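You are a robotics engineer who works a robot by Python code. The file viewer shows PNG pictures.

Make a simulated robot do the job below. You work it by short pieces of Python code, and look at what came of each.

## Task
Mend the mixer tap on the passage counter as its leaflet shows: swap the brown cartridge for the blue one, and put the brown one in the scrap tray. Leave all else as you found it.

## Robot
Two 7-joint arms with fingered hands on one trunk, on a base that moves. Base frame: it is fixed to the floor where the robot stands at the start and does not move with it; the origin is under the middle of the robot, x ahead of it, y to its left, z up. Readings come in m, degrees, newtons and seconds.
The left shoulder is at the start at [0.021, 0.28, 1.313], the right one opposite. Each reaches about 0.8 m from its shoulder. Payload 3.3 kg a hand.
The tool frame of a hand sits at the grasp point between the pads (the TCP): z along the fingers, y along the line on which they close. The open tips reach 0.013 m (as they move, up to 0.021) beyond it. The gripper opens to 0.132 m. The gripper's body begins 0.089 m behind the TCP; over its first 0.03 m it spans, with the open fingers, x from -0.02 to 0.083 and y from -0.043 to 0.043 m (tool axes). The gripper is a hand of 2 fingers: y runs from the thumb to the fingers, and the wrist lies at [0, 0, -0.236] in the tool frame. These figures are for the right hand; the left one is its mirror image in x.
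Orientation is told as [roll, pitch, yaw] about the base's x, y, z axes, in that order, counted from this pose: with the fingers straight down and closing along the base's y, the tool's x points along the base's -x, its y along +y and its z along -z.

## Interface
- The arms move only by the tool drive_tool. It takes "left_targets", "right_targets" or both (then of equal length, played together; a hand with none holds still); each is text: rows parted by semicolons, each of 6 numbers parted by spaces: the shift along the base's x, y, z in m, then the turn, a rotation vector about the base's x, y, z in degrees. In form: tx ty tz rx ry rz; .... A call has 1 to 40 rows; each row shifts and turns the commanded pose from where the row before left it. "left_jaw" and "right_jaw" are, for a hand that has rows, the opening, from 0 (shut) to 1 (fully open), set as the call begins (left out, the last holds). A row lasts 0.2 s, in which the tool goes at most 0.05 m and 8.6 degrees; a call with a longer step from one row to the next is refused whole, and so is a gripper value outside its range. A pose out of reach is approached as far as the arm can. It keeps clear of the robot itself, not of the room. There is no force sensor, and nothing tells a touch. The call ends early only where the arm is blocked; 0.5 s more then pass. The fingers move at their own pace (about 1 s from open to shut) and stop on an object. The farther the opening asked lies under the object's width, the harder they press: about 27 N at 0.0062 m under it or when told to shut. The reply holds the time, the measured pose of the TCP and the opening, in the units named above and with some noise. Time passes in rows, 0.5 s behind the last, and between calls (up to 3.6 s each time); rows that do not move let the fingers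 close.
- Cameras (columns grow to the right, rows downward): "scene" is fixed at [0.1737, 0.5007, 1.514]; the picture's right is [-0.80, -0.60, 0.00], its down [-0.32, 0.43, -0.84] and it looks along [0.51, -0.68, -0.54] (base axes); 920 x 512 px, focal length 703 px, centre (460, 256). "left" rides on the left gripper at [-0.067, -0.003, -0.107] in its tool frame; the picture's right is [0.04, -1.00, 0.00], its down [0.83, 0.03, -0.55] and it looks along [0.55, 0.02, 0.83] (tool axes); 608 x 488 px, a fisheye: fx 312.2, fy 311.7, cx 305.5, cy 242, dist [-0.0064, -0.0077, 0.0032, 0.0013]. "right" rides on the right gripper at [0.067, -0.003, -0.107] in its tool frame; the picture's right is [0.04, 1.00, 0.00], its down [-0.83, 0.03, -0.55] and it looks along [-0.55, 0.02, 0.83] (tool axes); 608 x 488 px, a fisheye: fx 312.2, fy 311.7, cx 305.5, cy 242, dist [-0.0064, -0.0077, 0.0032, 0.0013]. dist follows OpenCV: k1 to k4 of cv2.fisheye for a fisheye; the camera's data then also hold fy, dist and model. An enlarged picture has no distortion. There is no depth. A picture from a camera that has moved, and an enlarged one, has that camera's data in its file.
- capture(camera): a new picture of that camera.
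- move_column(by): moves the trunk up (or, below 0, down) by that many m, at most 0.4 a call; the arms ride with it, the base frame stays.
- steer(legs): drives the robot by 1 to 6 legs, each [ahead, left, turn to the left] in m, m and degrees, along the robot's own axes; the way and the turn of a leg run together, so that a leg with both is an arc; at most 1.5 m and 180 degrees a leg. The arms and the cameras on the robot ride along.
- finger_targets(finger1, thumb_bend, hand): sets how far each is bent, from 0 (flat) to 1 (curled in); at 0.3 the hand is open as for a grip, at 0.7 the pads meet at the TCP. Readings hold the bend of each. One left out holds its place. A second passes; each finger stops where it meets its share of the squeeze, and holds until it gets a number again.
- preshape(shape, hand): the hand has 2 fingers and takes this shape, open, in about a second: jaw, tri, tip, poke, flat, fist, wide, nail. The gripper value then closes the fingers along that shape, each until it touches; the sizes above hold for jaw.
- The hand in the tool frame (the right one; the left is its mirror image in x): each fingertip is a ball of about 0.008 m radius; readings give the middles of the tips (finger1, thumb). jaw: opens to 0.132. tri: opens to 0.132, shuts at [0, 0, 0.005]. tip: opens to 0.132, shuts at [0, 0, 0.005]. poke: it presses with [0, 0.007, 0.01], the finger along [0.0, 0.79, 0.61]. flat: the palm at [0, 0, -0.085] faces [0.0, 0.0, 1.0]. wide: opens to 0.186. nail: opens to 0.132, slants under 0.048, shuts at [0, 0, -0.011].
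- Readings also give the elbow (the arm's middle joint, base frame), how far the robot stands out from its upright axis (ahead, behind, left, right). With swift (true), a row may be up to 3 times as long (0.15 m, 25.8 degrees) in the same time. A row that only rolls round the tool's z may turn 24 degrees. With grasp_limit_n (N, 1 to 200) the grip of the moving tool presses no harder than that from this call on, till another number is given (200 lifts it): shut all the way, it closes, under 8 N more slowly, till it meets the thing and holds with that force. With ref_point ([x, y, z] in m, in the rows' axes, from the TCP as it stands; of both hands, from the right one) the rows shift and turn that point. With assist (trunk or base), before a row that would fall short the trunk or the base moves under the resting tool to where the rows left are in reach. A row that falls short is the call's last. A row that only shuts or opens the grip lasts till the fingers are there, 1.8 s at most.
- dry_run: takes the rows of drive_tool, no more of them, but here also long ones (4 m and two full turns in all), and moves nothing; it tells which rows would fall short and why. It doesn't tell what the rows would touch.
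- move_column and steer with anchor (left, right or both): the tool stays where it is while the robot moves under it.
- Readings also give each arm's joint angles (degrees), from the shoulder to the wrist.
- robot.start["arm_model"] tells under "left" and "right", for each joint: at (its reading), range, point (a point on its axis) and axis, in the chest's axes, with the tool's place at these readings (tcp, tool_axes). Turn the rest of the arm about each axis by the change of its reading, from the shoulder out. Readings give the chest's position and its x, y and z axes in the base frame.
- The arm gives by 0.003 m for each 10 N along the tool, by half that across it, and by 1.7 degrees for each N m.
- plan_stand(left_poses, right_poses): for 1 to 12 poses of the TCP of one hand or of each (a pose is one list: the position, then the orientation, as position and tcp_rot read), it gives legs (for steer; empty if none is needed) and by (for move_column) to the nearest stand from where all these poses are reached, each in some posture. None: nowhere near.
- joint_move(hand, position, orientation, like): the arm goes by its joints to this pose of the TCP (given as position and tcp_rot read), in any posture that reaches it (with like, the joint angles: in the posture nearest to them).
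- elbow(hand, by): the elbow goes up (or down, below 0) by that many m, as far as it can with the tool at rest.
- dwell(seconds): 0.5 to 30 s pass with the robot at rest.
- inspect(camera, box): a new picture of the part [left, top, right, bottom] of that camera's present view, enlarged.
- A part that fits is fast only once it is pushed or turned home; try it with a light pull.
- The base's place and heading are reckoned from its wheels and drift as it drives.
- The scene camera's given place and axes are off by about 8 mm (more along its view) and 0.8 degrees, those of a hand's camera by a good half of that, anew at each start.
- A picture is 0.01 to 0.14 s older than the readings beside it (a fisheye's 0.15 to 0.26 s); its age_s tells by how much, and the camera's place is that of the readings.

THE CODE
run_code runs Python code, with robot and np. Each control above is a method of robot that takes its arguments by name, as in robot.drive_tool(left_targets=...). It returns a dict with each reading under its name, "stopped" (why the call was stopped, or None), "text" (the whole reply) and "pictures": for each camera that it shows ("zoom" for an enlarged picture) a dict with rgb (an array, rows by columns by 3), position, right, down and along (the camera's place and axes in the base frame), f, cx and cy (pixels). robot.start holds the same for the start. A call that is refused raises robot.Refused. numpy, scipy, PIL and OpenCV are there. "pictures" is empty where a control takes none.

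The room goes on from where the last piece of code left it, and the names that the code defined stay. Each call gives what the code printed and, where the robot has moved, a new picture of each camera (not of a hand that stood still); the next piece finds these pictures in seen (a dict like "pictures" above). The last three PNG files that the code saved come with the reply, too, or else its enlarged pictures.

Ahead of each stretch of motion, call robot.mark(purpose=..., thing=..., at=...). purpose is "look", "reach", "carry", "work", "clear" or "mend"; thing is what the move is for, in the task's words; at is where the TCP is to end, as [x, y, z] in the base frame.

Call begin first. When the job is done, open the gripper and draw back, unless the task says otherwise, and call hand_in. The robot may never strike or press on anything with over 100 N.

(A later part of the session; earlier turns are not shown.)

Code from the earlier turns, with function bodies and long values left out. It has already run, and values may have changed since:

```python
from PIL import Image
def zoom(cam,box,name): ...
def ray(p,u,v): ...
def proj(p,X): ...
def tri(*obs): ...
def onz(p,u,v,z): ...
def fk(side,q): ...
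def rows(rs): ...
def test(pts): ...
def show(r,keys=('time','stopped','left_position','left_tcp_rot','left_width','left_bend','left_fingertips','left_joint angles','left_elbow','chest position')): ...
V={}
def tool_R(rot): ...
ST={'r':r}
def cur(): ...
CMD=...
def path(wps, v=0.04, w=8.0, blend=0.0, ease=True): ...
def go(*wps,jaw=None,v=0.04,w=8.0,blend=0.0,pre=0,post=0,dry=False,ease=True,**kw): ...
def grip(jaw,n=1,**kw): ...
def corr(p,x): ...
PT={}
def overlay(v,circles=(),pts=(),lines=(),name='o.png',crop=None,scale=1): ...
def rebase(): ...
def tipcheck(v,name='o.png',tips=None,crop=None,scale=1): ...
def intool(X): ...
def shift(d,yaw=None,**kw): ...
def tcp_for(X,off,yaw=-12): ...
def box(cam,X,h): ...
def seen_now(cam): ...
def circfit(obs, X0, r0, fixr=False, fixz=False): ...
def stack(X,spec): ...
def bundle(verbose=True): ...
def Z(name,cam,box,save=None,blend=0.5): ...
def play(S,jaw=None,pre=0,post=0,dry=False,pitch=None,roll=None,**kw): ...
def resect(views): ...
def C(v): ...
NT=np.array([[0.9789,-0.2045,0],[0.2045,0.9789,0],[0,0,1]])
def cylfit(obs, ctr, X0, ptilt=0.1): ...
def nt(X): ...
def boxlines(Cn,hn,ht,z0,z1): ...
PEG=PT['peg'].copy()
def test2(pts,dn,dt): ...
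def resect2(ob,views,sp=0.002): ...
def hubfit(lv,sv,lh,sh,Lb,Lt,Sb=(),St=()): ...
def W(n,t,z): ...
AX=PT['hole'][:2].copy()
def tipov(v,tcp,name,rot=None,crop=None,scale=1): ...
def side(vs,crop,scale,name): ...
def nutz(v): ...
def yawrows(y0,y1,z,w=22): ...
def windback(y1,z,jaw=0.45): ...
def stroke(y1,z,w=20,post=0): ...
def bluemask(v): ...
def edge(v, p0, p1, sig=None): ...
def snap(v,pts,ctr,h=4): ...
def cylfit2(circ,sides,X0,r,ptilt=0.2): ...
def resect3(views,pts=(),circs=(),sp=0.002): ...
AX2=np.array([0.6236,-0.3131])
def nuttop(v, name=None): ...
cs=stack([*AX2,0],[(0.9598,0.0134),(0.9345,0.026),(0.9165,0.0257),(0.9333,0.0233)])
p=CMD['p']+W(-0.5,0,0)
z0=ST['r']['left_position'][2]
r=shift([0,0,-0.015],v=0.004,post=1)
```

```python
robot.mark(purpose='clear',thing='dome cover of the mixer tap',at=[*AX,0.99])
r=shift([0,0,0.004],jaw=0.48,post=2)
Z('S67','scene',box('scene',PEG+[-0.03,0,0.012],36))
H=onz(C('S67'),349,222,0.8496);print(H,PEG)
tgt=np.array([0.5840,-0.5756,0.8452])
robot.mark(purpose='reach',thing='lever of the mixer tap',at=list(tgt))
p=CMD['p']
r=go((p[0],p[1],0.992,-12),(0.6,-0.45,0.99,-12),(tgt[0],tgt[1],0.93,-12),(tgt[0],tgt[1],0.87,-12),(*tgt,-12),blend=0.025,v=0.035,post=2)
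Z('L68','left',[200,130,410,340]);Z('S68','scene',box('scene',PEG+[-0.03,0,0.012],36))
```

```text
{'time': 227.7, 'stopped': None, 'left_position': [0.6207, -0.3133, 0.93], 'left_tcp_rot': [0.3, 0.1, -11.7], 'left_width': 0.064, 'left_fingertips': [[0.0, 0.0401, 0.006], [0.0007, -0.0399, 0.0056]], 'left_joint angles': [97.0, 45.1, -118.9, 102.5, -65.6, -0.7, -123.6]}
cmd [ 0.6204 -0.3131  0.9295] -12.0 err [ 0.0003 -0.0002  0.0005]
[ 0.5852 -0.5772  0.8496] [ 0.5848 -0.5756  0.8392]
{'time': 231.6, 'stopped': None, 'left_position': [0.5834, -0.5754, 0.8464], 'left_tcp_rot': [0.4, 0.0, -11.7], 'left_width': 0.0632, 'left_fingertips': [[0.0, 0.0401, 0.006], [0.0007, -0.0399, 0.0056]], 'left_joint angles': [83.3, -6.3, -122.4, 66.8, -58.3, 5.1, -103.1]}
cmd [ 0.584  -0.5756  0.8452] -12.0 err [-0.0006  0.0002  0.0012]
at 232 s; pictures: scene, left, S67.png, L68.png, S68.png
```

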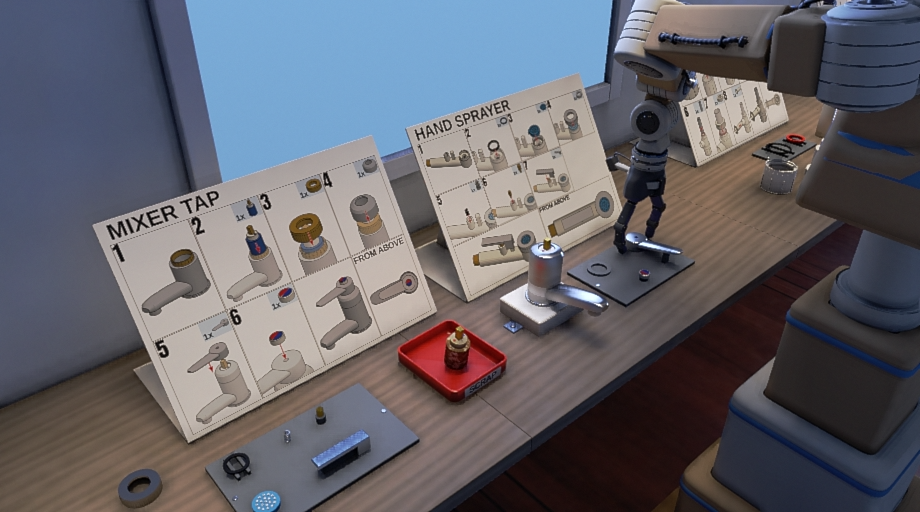

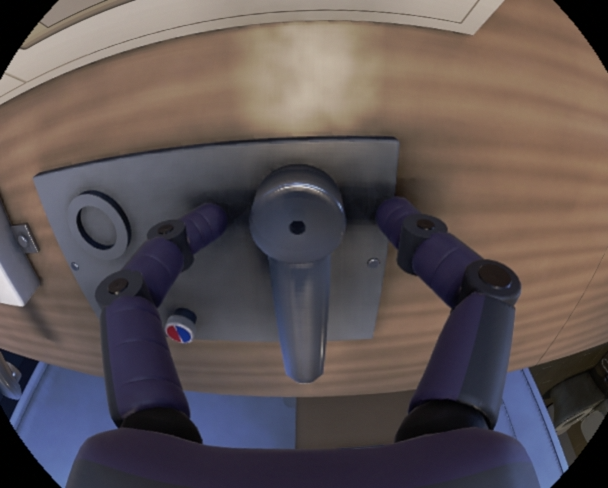

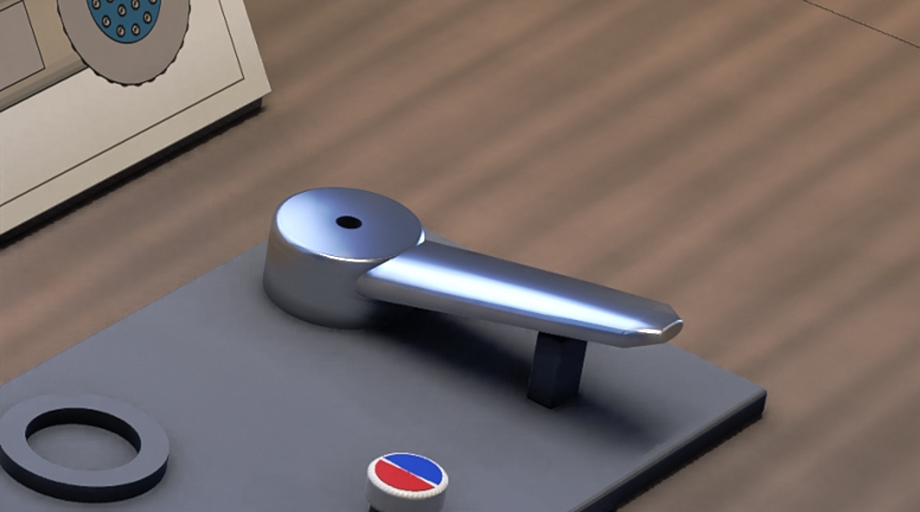

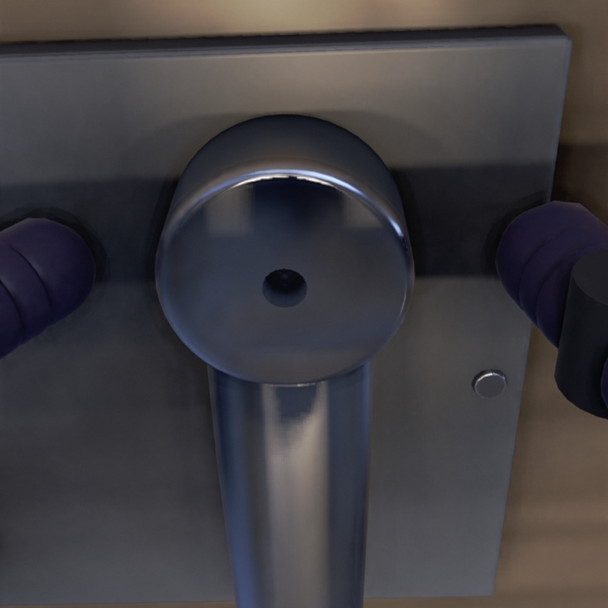

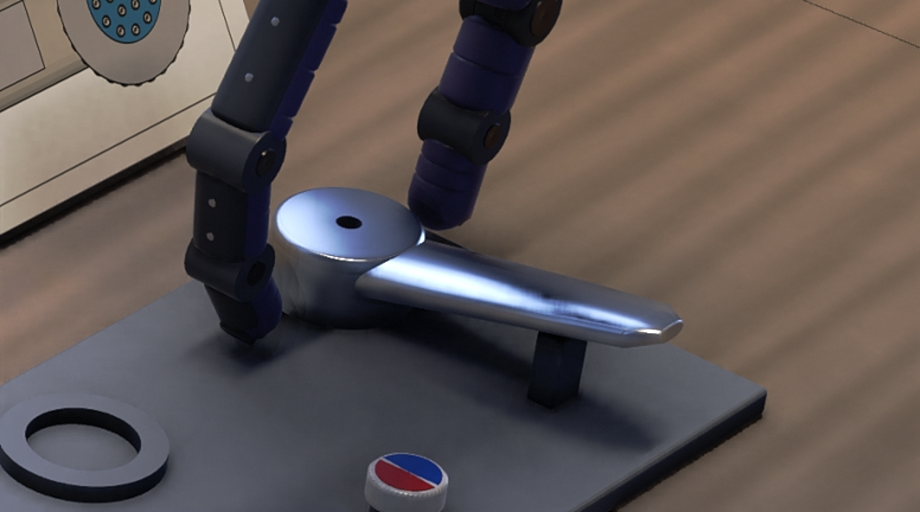

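```python
r=shift(W(0.2,1.3,-0.6))
r=grip(0,grasp_limit_n=30)
Z('L69','left',[200,130,410,340]);Z('L69t','left',[260,330,350,420])
robot.mark(purpose='carry',thing='lever of the mixer tap',at=[*AX,0.961])
p=CMD['p'].copy()
S1=path([(p[0],p[1],p[2]+0.014,-12)],v=0.007,ease=False);CMD['p']=S1[-1][:3].copy()
S2=path([(p[0],p[1],0.95,-12),(0.607,-0.42,1.0,-12.5),(0.6225,-0.3136,1.0,-13),(0.6225,-0.3136,0.982,-13)],v=0.04,blend=0.03);CMD['p']=p
r=play(np.r_[S1,S2],post=2,pitch=2.5)
Z('L70','left',[200,130,410,340]);Z('L70t','left',[260,330,350,420]);Z('S70','scene',[520,205,620,265])
```

```text
{'time': 232.0, 'stopped': None, 'left_position': [0.5851, -0.5743, 0.8455], 'left_tcp_rot': [0.4, 0.0, -11.7], 'left_width': 0.0632, 'left_fingertips': [[0.0, 0.0401, 0.006], [0.0007, -0.0399, 0.0056]], 'left_joint angles': [83.2, -6.2, -122.4, 66.7, -58.3, 5.2, -103.3]}
cmd [ 0.5845 -0.5744  0.8446] -12.0 err [0.0006 0.0001 0.0009]
{'time': 233.9, 'stopped': None, 'left_position': [0.5851, -0.5735, 0.8438], 'left_tcp_rot': [0.4, 0.0, -11.7], 'left_width': 0.0328, 'left_fingertips': [[-0.0003, 0.024, 0.0053], [0.0005, -0.0247, 0.004]], 'left_joint angles': [83.2, -6.0, -122.5, 66.8, -58.2, 5.1, -103.3]}
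cmd [ 0.5845 -0.5744  0.8446] -12.0 err [ 0.0006  0.0009 -0.0008]
{'time': 237.8, 'stopped': None, 'left_position': [0.6231, -0.3149, 0.9817], 'left_tcp_rot': [0.2, 2.5, -12.8], 'left_width': 0.0321, 'left_fingertips': [[-0.0003, 0.024, 0.0053], [0.0001, -0.024, 0.0043]], 'left_joint angles': [106.1, 43.4, -121.9, 102.9, -68.7, 8.3, -123.4]}
cmd [ 0.6225 -0.3136  0.982 ] -13.0 err [ 0.0006 -0.0013 -0.0003]
at 238 s; pictures: scene, left, L70.png, L70t.png, S70.png
```

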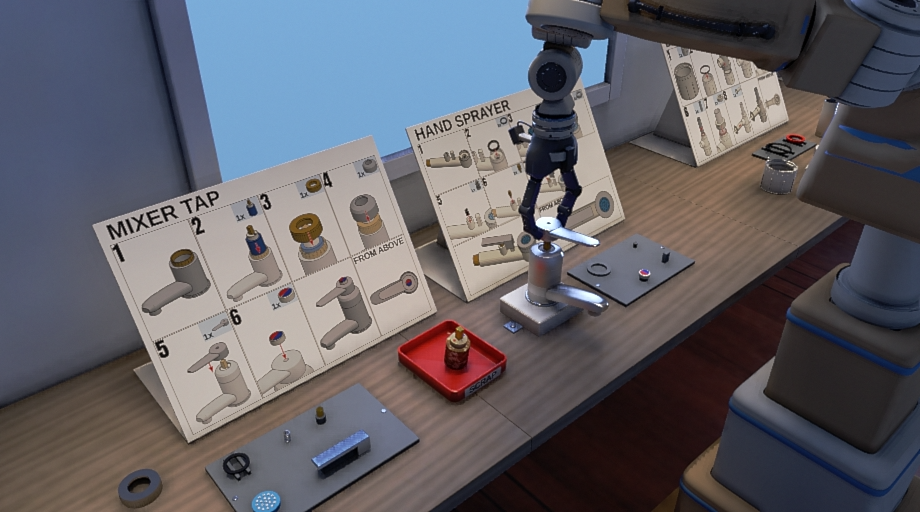

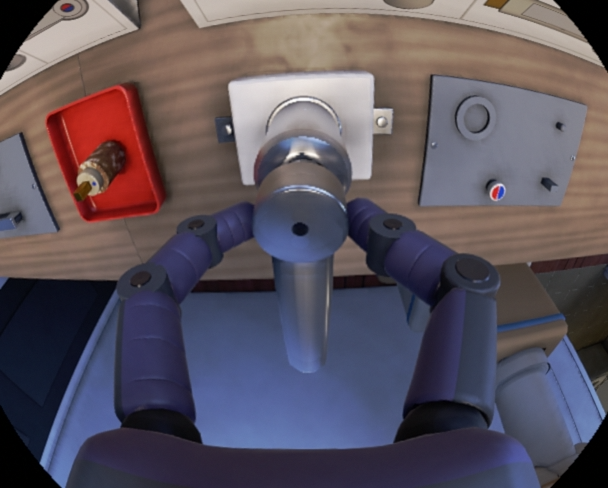

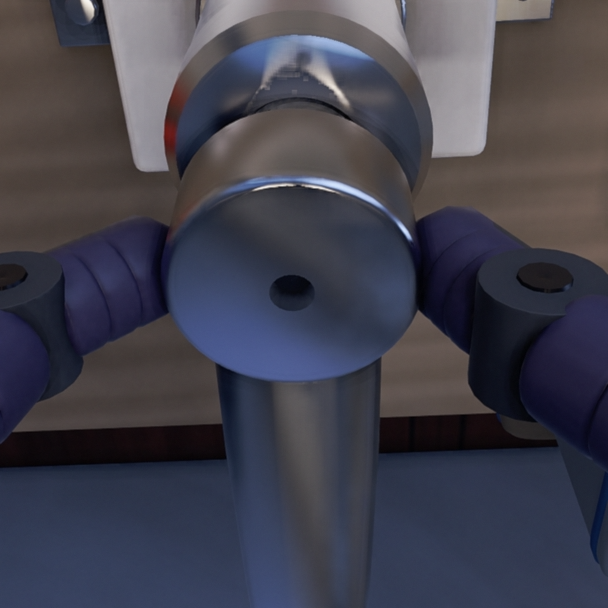

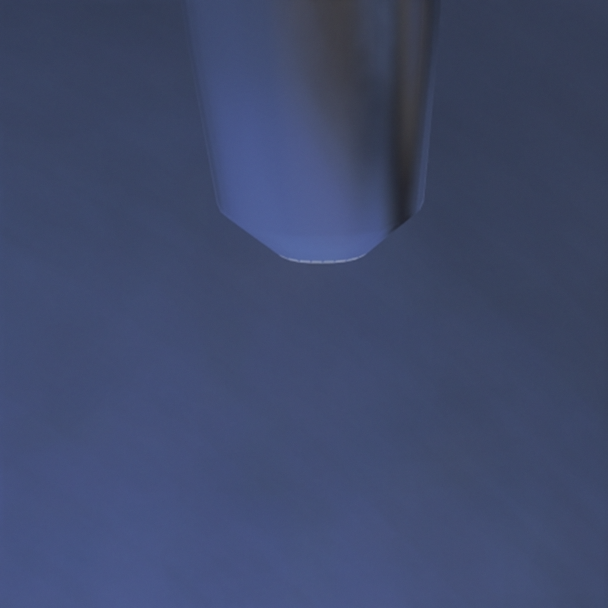

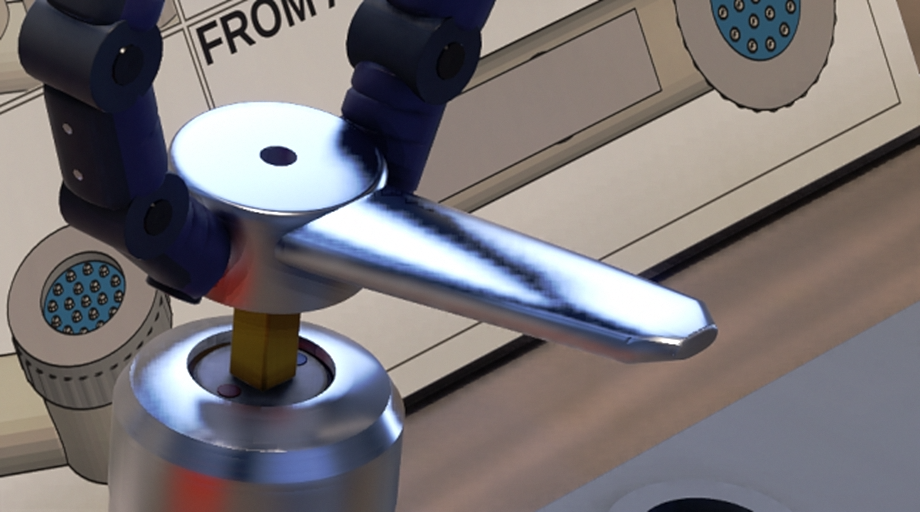

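```python
Z('L70w','left',[205,60,405,260]);Z('S70z','scene',[524,212,574,262])
side(['L69t','L70t'],(180,150,480,450),1.5,'a.png')
```

```text
at 238 s; pictures: L70w.png, S70z.png, a.png
```

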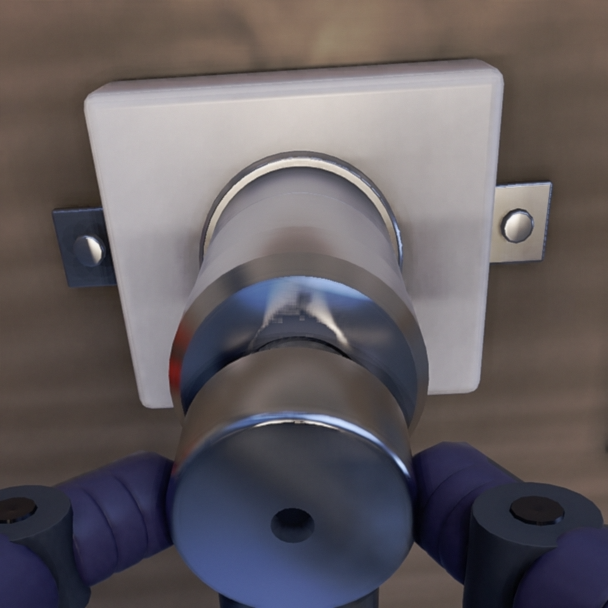

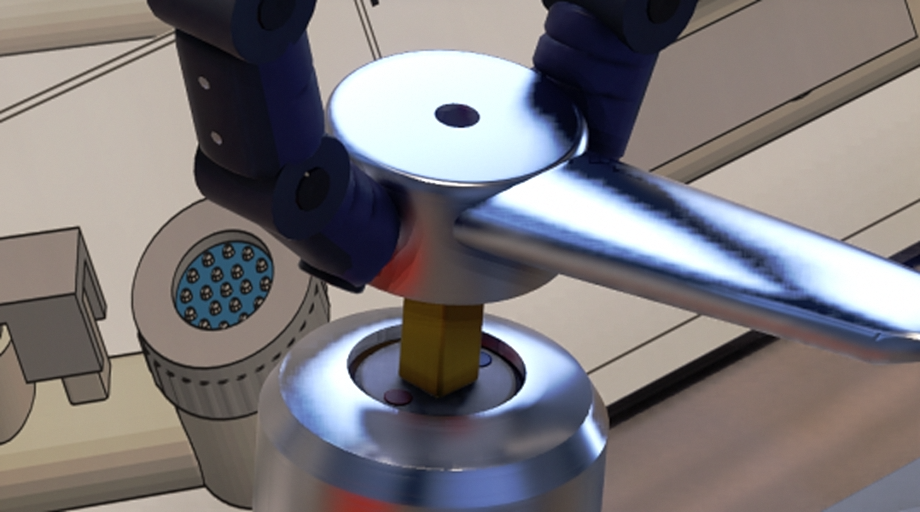

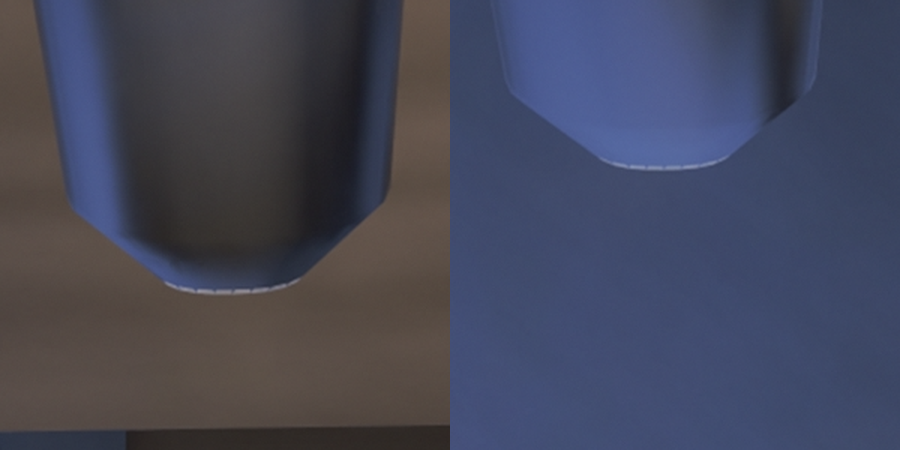

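```python
d=resect3(['L70','L70w','L70t'],[('L70w','tabL',89,250),('L70w','tabR',517,225)],[('L70w',np.array([*AX2,0.934]),0.026,snap('L70w',[(297,253),(230,272),(365,270),(169,375),(428,370),(185,320),(412,315)],(298,375)))])
Hh,e=tri((C('L70'),292.5,293),(C('S70z'),457,115.5));print('hole',1000*nt(Hh-PT['stemT']),e)
Tp,e=tri((C('L70t'),323,263),(C('S70'),698,333));v=nt(Tp-Hh);print('tip',1000*v,e,'elev',np.degrees(np.arctan2(v[2],-v[0])),'yaw',np.degrees(np.arctan2(-v[1],-v[0])))
Lr=np.linalg.norm(v)
# first pose on the tap: tip on the scene ray at the same distance from the hole
o,dd=ray(C('S12'),711,436);h0=PT['hole'];ts=np.arange(0.9,1.2,0.0001);t0=ts[np.argmin([abs(nt(o+dd*t-h0)[1]) for t in ts])];v0=nt(o+dd*t0-h0);print('first',1000*v0,np.degrees(np.arctan2(v0[2],-v0[0])))
Lb=snap('L70',[(295,108),(230,126),(360,128),(195,160),(395,160)],(293,240))
Lt=snap('L70',[(292,382),(167,285),(419,283),(200,352),(385,350)],(293,285))
Sb=snap('S70z',[(450,304),(400,298),(510,299),(545,285)],(450,240));St=snap('S70z',[(450,50),(380,60),(520,60),(327,110)],(457,118))
O,a=cylfit([('L70',-0.0215,0.0186,Lb),('L70',-0.0008,0.0186,Lt),('S70z',-0.0008,0.0186,St),('S70z',-0.0215,0.0186,Sb)],[('L70',0,292.5,293),('S70z',0,457,115.5)],Hh)
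print('top',1000*nt(O-PT['stemT']),'bottom',1000*nt(O-0.0215*a-PT['stemT']),'tilt',np.degrees(NT@a)[:2])
print('stem in scene',proj(C('S70z'),[*PT['stemT'][:2],0.945]),proj(C('S70z'),[*PT['stemT'][:2],0.952]))
```

```text
resect world shift [ 0.0001  0.0018 -0.0027] [-0.0046 -0.0384  0.0472] [-2.2 -0.3  1.4  0.8 -0.5 -0.1 -0.2  1.5  0.6  0.3  1. ]
hole [-0.0881  0.9379 27.5816] [0.0006, 0.0006]
tip [-94.8023   1.4616   7.3829] [0.0006, 0.0006] elev 4.453010571579294 yaw -0.8832862509770955
first [-93.33    -0.0003  13.0897] 7.983754167361838
res [-0.   1.8 -0.7  2.1 -0.5 -3.6 -0.5 -6.   1.1 -2.6 -1.1 -4.4  5.7 -3.2 -2.4 -4.  -0.4  2.8 -3.3 -2.4  1.7  4.3  1.6  1.2 -0.8  0.2]
top [ 0.0928  0.9198 28.0174] bottom [1.9416 0.7956 6.5974] tilt [-4.9267  0.331 ]
stem in scene [438.8317 351.2248] [441.9018 311.2842]
at 238 s; pictures: none, as the robot has not moved
```

```python
r=shift(W(-0.4,-1.0,-4.5),v=0.0025,pitch=6.6,post=2)
Z('L71','left',[200,130,410,340]);Z('L71t','left',[260,330,350,420]);Z('L71w','left',[205,60,405,260]);Z('S71','scene',[520,205,620,265]);Z('S71z','scene',[524,212,574,262])
ST_=PT['stemT']
overlay('S71z',stack(ST_,[(0.023,0.0033),(0.0222,0.0186),(0.0015,0.0186)]),name='S71z.png')
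Image.fromarray(V['L71w']['rgb']).save('L71w.png');Image.fromarray(V['S71']['rgb']).save('S71.png')
```

```text
{'time': 238.7, 'stopped': None, 'left_position': [0.6217, -0.3139, 0.9763], 'left_tcp_rot': [0.3, 6.4, -13.0], 'left_width': 0.0321, 'left_fingertips': [[-0.0003, 0.024, 0.0053], [0.0001, -0.024, 0.0043]], 'left_joint angles': [104.8, 40.2, -122.4, 97.3, -70.0, 13.1, -126.1]}
cmd [ 0.6219 -0.3145  0.9775] -13.0 err [-0.0002  0.0006 -0.0012]
at 239 s; pictures: scene, left, S71z.png, L71w.png, S71.png
```

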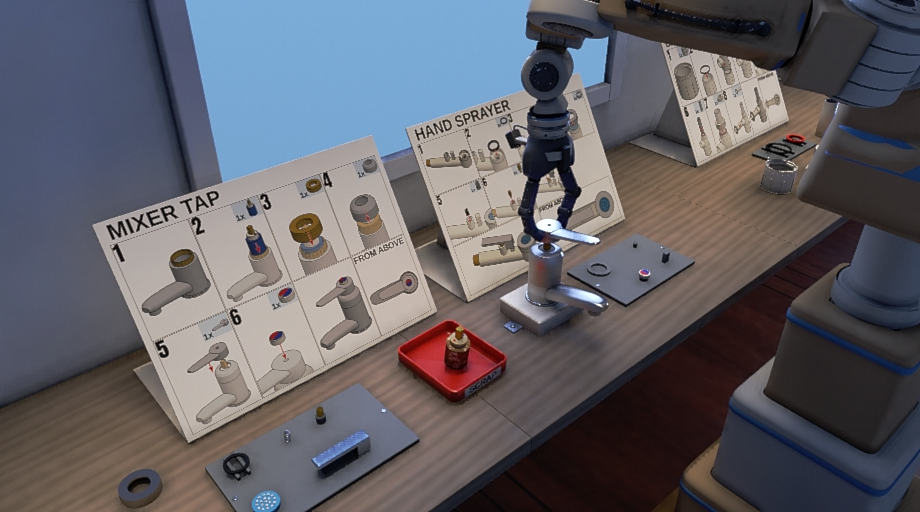

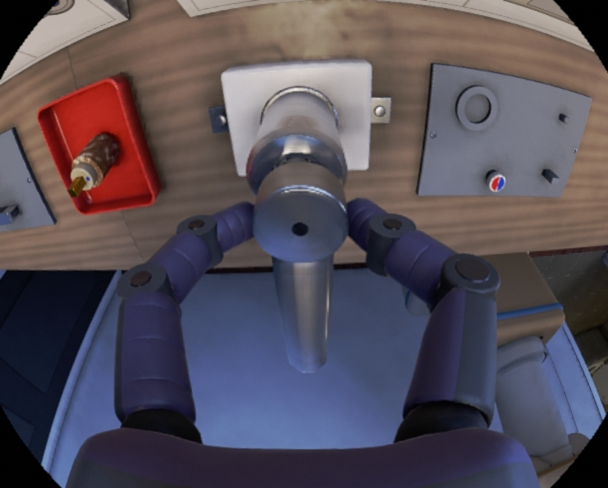

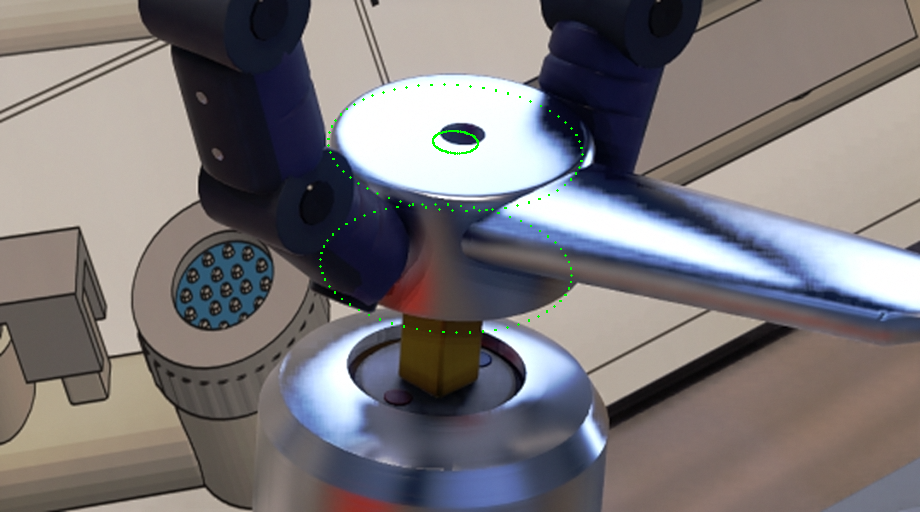

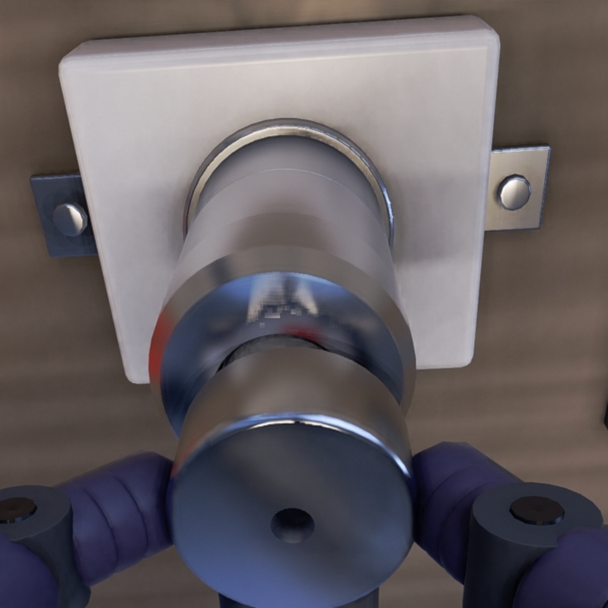

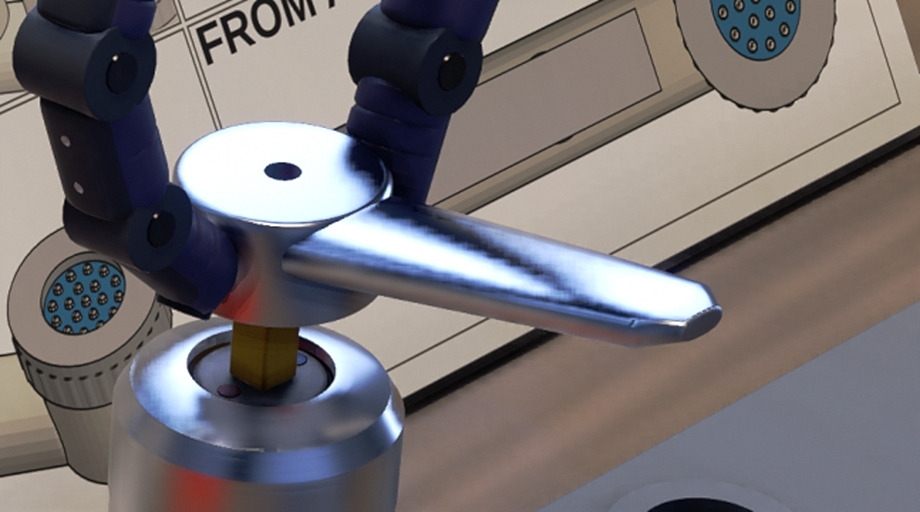

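```python
def lever_off(Lw,Lviews,Sz,tabs,dome,dc,lh,sh):
    d=resect3(Lviews,[(Lw,'tabL',*tabs[0]),(Lw,'tabR',*tabs[1])],[(Lw,np.array([*AX2,0.934]),0.026,snap(Lw,dome,dc))])
    Hh,e=tri((C(Lw),*lh),(C(Sz),*sh));print('hole',1000*nt(Hh-PT['stemT']),e);return Hh
Hh=lever_off('L71w',['L71','L71w','L71t'],'S71z',[(69,219),(514,191)],[(281,245),(215,265),(350,262),(149,372),(415,368),(165,315),(398,310)],(282,372),(293,525.5),(463,134))
Tp,e=tri((C('L71t'),323,262),(C('S71'),703,311));v=nt(Tp-Hh);print('tip',1000*v,e,'elev',np.degrees(np.arctan2(v[2],-v[0])),'yaw',np.degrees(np.arctan2(-v[1],-v[0])))
overlay('L71w',stack([*AX2,0],[(0.934,0.026),(0.9415,0.0134),(0.853,0.029)]),pts=[PT['tabL'],PT['tabR']],name='a.png')
overlay('L70w',stack([*AX2,0],[(0.934,0.026),(0.9415,0.0134),(0.853,0.029)]),pts=[PT['tabL'],PT['tabR']],name='b.png')
Image.fromarray(V['L71t']['rgb']).save('c.png')
```

```text
resect world shift [ 0.0007 -0.0005 -0.0009] [-0.0641  0.0454  0.1145] [-0.2  0.1  1.5  1.3  0.2 -0.3 -0.1  3.2  0.2 -2.   0.2]
hole [ 0.157  -1.6149 23.5413] [0.0002, 0.0002]
tip [-94.147    1.6745  14.5829] [0.0002, 0.0002] elev 8.804841575661479 yaw -1.0189320072898795
at 239 s; pictures: a.png, b.png, c.png
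```

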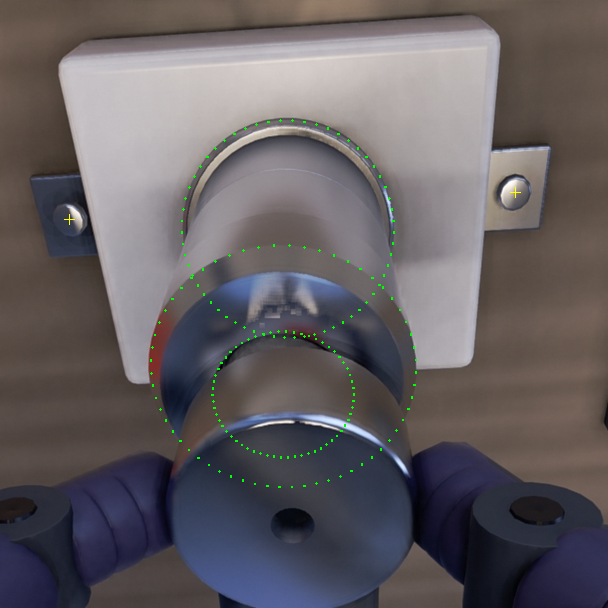

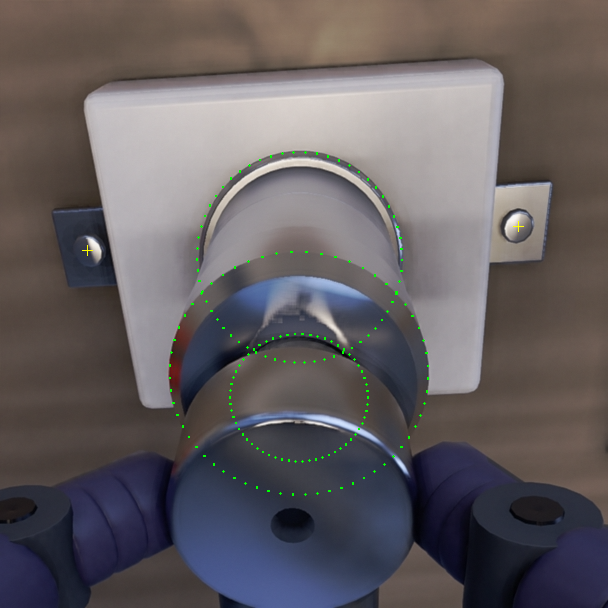

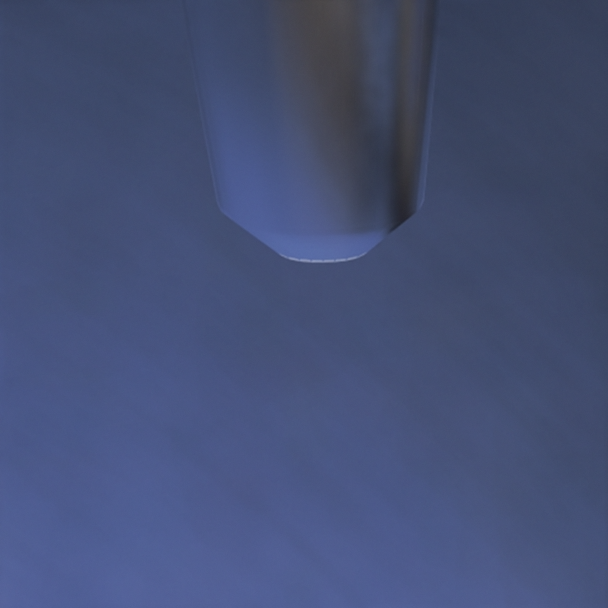

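```python
r=shift(W(-0.1,1.4,-0.8),pitch=6.1,post=2)
Z('L72w','left',[205,60,405,260]);Z('S72z','scene',[524,212,574,262])
overlay('S72z',stack(ST_,[(0.0227,0.0033),(0.0219,0.0186),(0.0012,0.0186)]),name='S72z.png')
```

```text
{'time': 239.4, 'stopped': None, 'left_position': [0.6231, -0.3133, 0.9755], 'left_tcp_rot': [0.3, 6.4, -13.0], 'left_width': 0.0321, 'left_fingertips': [[-0.0003, 0.024, 0.0053], [0.0001, -0.024, 0.0043]], 'left_joint angles': [104.8, 40.4, -122.5, 97.2, -69.9, 13.0, -126.4]}
cmd [ 0.6221 -0.3131  0.9767] -13.0 err [ 0.001  -0.0002 -0.0012]
at 239 s; pictures: scene, L72w.png, S72z.png
```

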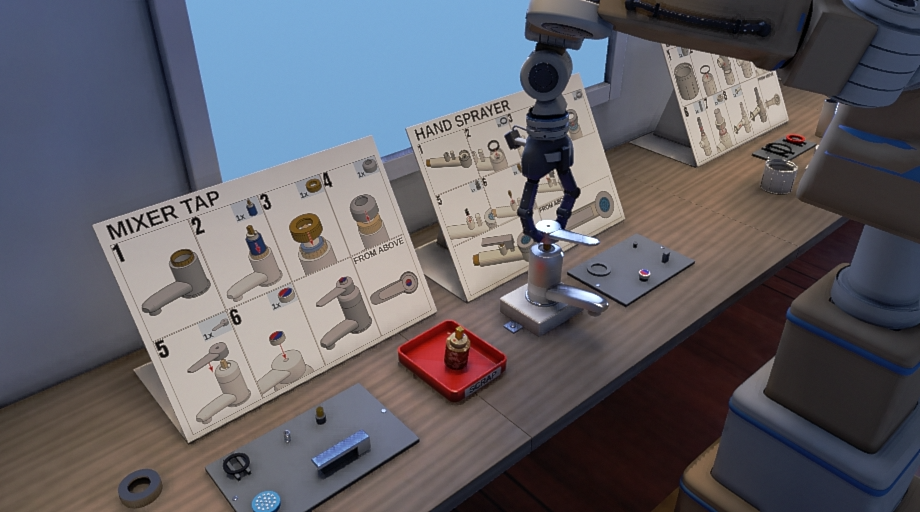

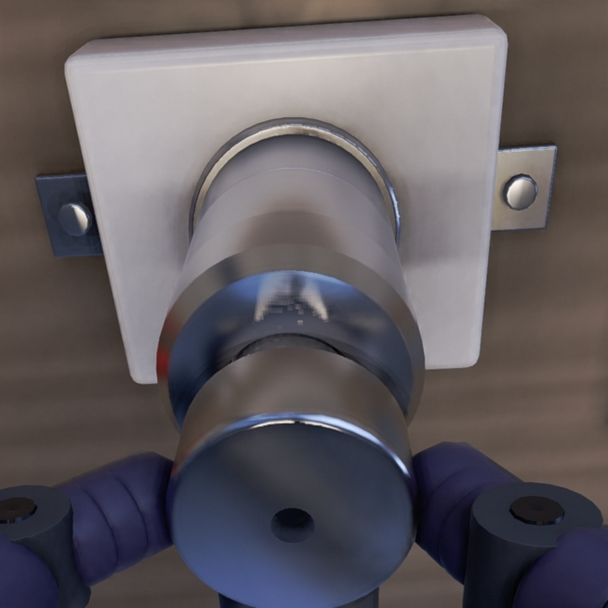

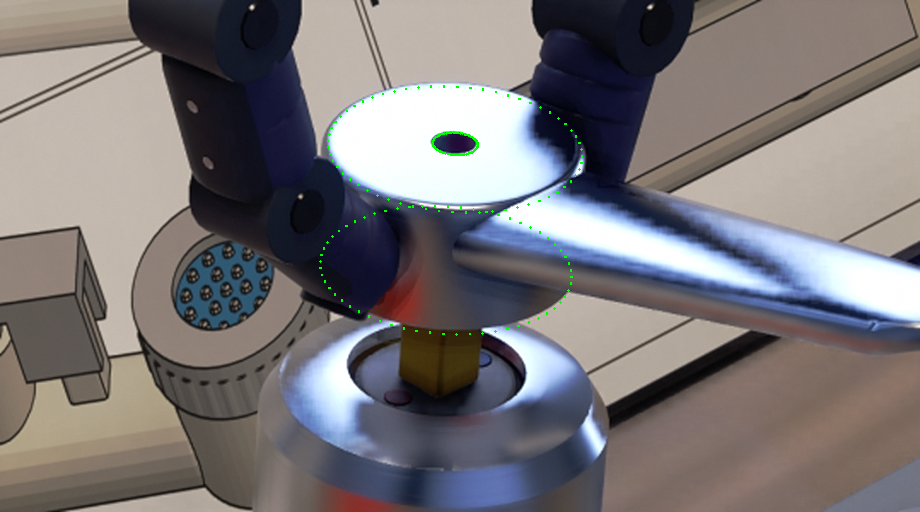

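```python
robot.mark(purpose='work',thing='lever of the mixer tap',at=[*AX,0.959])
r=shift(W(-0.1,-0.25,-6),v=0.002,ease=False,post=1)
Z('L73w','left',[205,60,405,260]);Z('S73z','scene',[524,212,574,262])
overlay('S73z',stack(ST_,[(0.0167,0.0033),(0.0159,0.0186),(-0.0048,0.0186)]),name='S73z.png')
```

```text
{'time': 240.5, 'stopped': None, 'left_position': [0.6218, -0.3139, 0.9724], 'left_tcp_rot': [0.5, 6.5, -13.0], 'left_width': 0.0329, 'left_fingertips': [[-0.0003, 0.024, 0.0053], [0.0001, -0.024, 0.0043]], 'left_joint angles': [104.1, 40.3, -122.6, 96.9, -69.5, 12.5, -126.4]}
cmd [ 0.6219 -0.3133  0.9707] -13.0 err [-0.0001 -0.0006  0.0017]
at 241 s; pictures: scene, left, L73w.png, S73z.png
```

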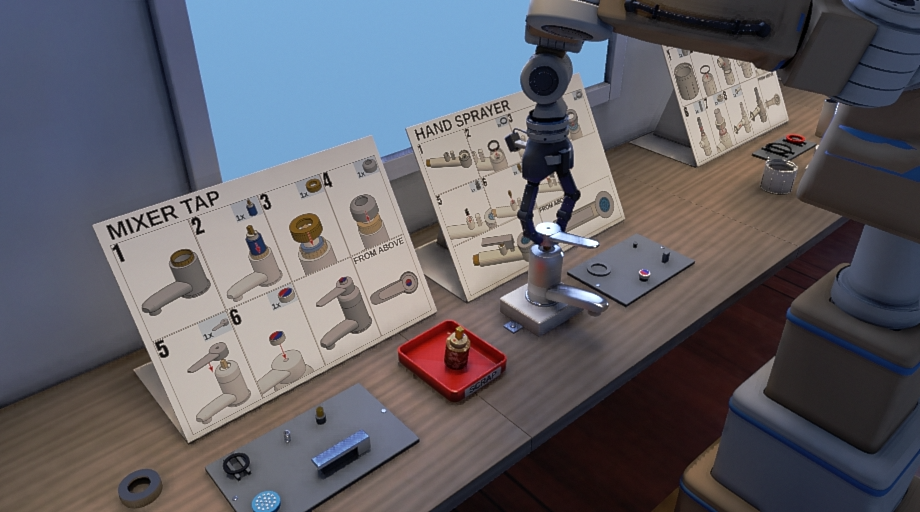

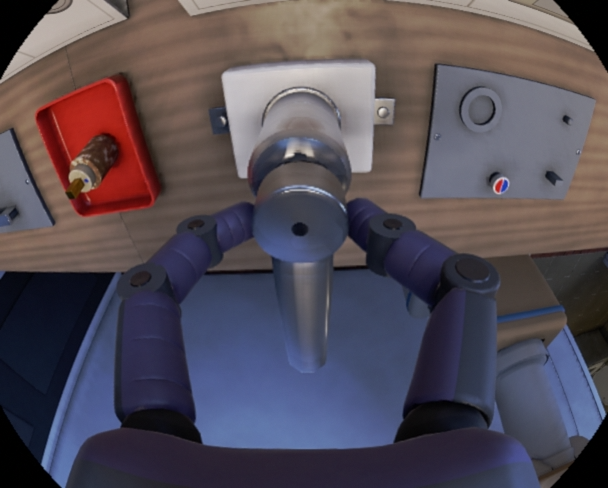

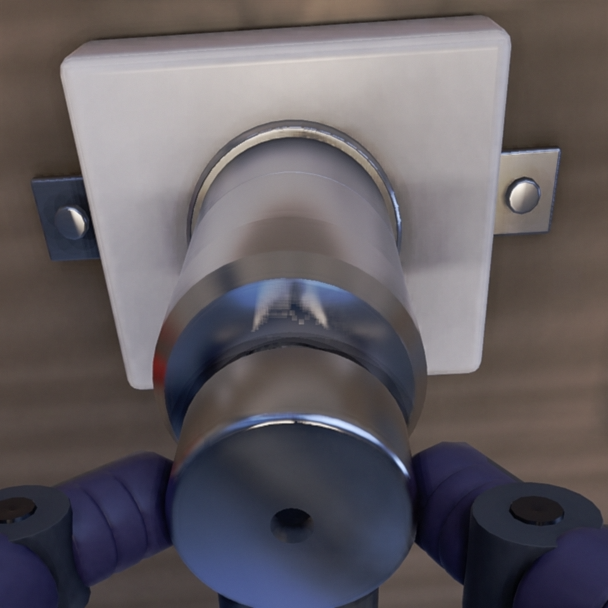

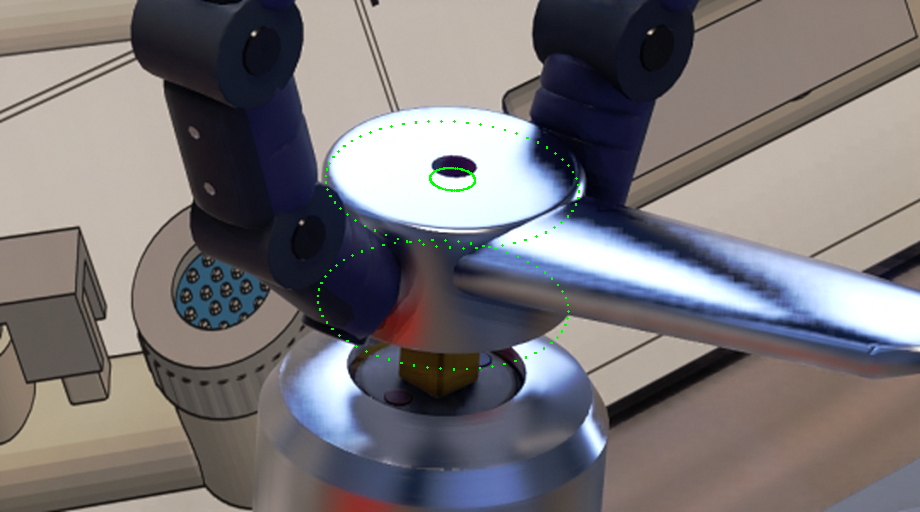

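```python
r=shift([0,0,-0.003],v=0.0015,ease=False,post=1)
Z('L74w','left',[205,60,405,260]);Z('S74z','scene',[524,212,574,262])
overlay('S74z',stack(ST_,[(0.0187,0.0033),(0.0072,0.0033)]),name='S74z.png')
```

```text
{'time': 241.2, 'stopped': None, 'left_position': [0.6225, -0.3127, 0.9685], 'left_tcp_rot': [0.3, 6.5, -13.0], 'left_width': 0.0324, 'left_fingertips': [[-0.0003, 0.024, 0.0053], [0.0001, -0.024, 0.0043]], 'left_joint angles': [103.6, 40.2, -122.7, 96.7, -69.1, 12.2, -126.5]}
cmd [ 0.6219 -0.3133  0.9677] -13.0 err [0.0006 0.0006 0.0008]
at 241 s; pictures: scene, left, L74w.png, S74z.png
```

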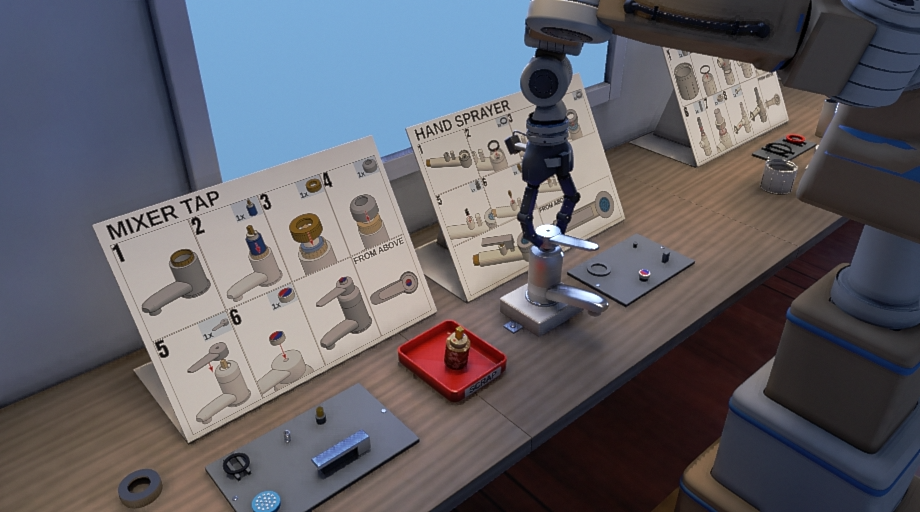

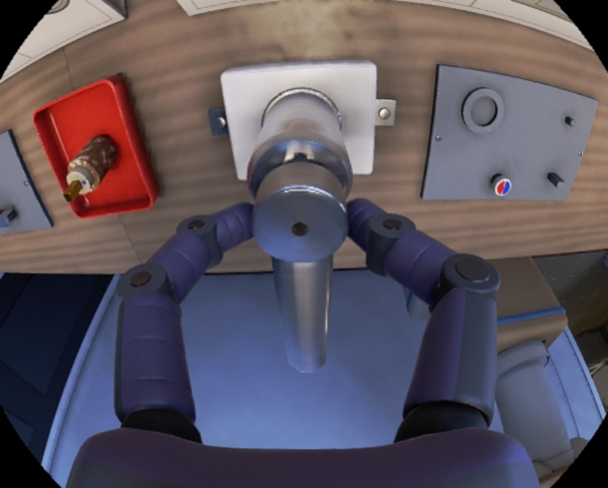

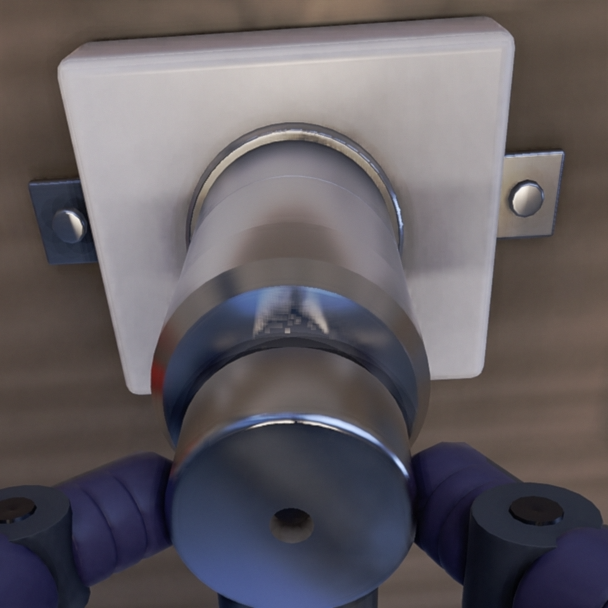

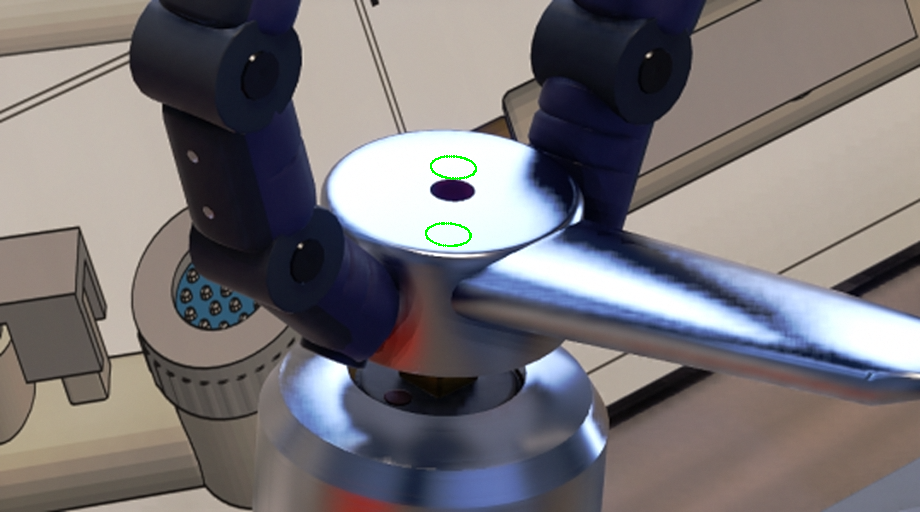

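```python
print(CMD, ST['r'].keys())
import inspect
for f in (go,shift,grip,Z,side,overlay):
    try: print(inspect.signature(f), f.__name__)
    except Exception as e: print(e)
print(cur())
Z('L0','scene',[524,212,574,262])
Z('L0b','scene',[480,180,630,265])
```

```text
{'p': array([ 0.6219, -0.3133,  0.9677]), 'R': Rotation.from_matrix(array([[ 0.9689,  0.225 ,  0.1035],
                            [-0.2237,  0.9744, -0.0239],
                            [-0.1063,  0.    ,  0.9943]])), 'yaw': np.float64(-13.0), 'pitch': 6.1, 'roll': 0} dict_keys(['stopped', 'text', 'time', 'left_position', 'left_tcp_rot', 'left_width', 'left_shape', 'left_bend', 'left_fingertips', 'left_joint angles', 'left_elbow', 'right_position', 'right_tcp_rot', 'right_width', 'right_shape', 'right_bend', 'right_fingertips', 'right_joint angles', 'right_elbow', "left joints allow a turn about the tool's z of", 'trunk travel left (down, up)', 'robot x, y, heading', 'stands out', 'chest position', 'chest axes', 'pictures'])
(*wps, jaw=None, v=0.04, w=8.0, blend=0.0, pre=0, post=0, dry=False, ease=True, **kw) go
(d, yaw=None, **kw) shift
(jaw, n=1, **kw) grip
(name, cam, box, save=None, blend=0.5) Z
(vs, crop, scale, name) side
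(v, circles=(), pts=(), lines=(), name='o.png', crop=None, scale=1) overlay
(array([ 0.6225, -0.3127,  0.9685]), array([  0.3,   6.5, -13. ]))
at 241 s; pictures: L0.png, L0b.png
```

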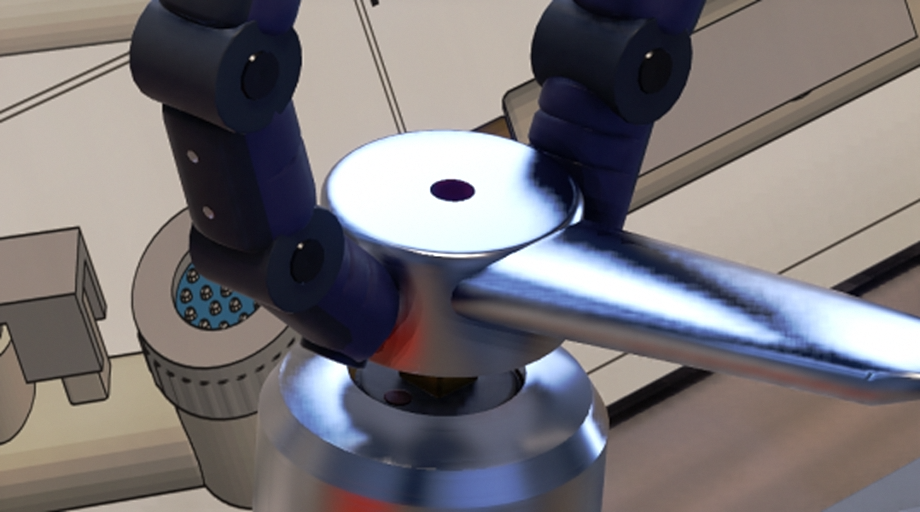

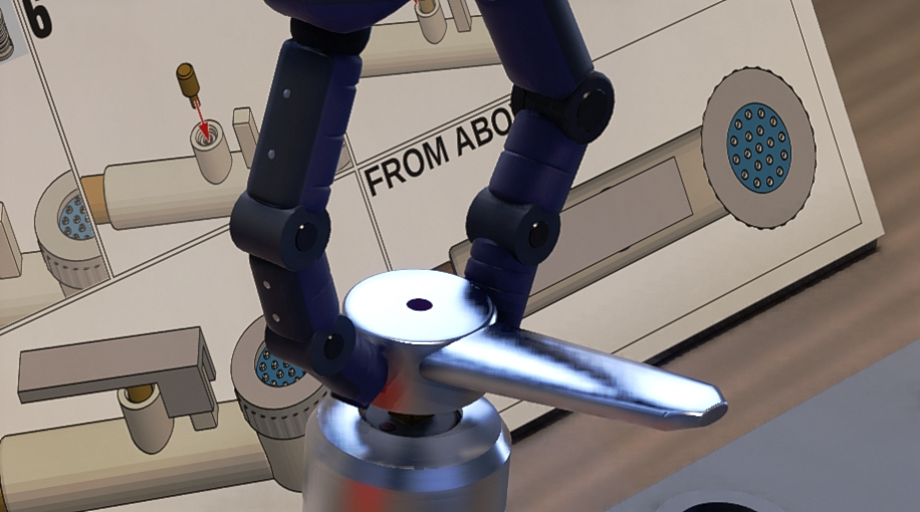

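```python
robot.mark(purpose='work',thing='lever',at=[0.6219,-0.3133,0.957])
r=shift((0,0,-0.0105),v=0.004,post=2)
print(cur(), ST['r']['stopped'], ST['r']['left_width'])
Z('L1','scene',[524,212,574,262])
Z('L1b','scene',[480,180,630,265])
```

```text
{'time': 242.9, 'stopped': None, 'left_position': [0.6223, -0.3134, 0.9603], 'left_tcp_rot': [0.4, 6.2, -12.9], 'left_width': 0.0327, 'left_fingertips': [[-0.0003, 0.024, 0.0053], [0.0001, -0.024, 0.0043]], 'left_joint angles': [102.3, 40.1, -122.9, 96.2, -68.1, 11.0, -126.6]}
cmd [ 0.6219 -0.3133  0.9572] -13.0 err [ 0.0004 -0.0001  0.0031]
(array([ 0.6223, -0.3134,  0.9603]), array([  0.4,   6.2, -12.9])) None 0.0327
at 243 s; pictures: scene, left, L1.png, L1b.png
```

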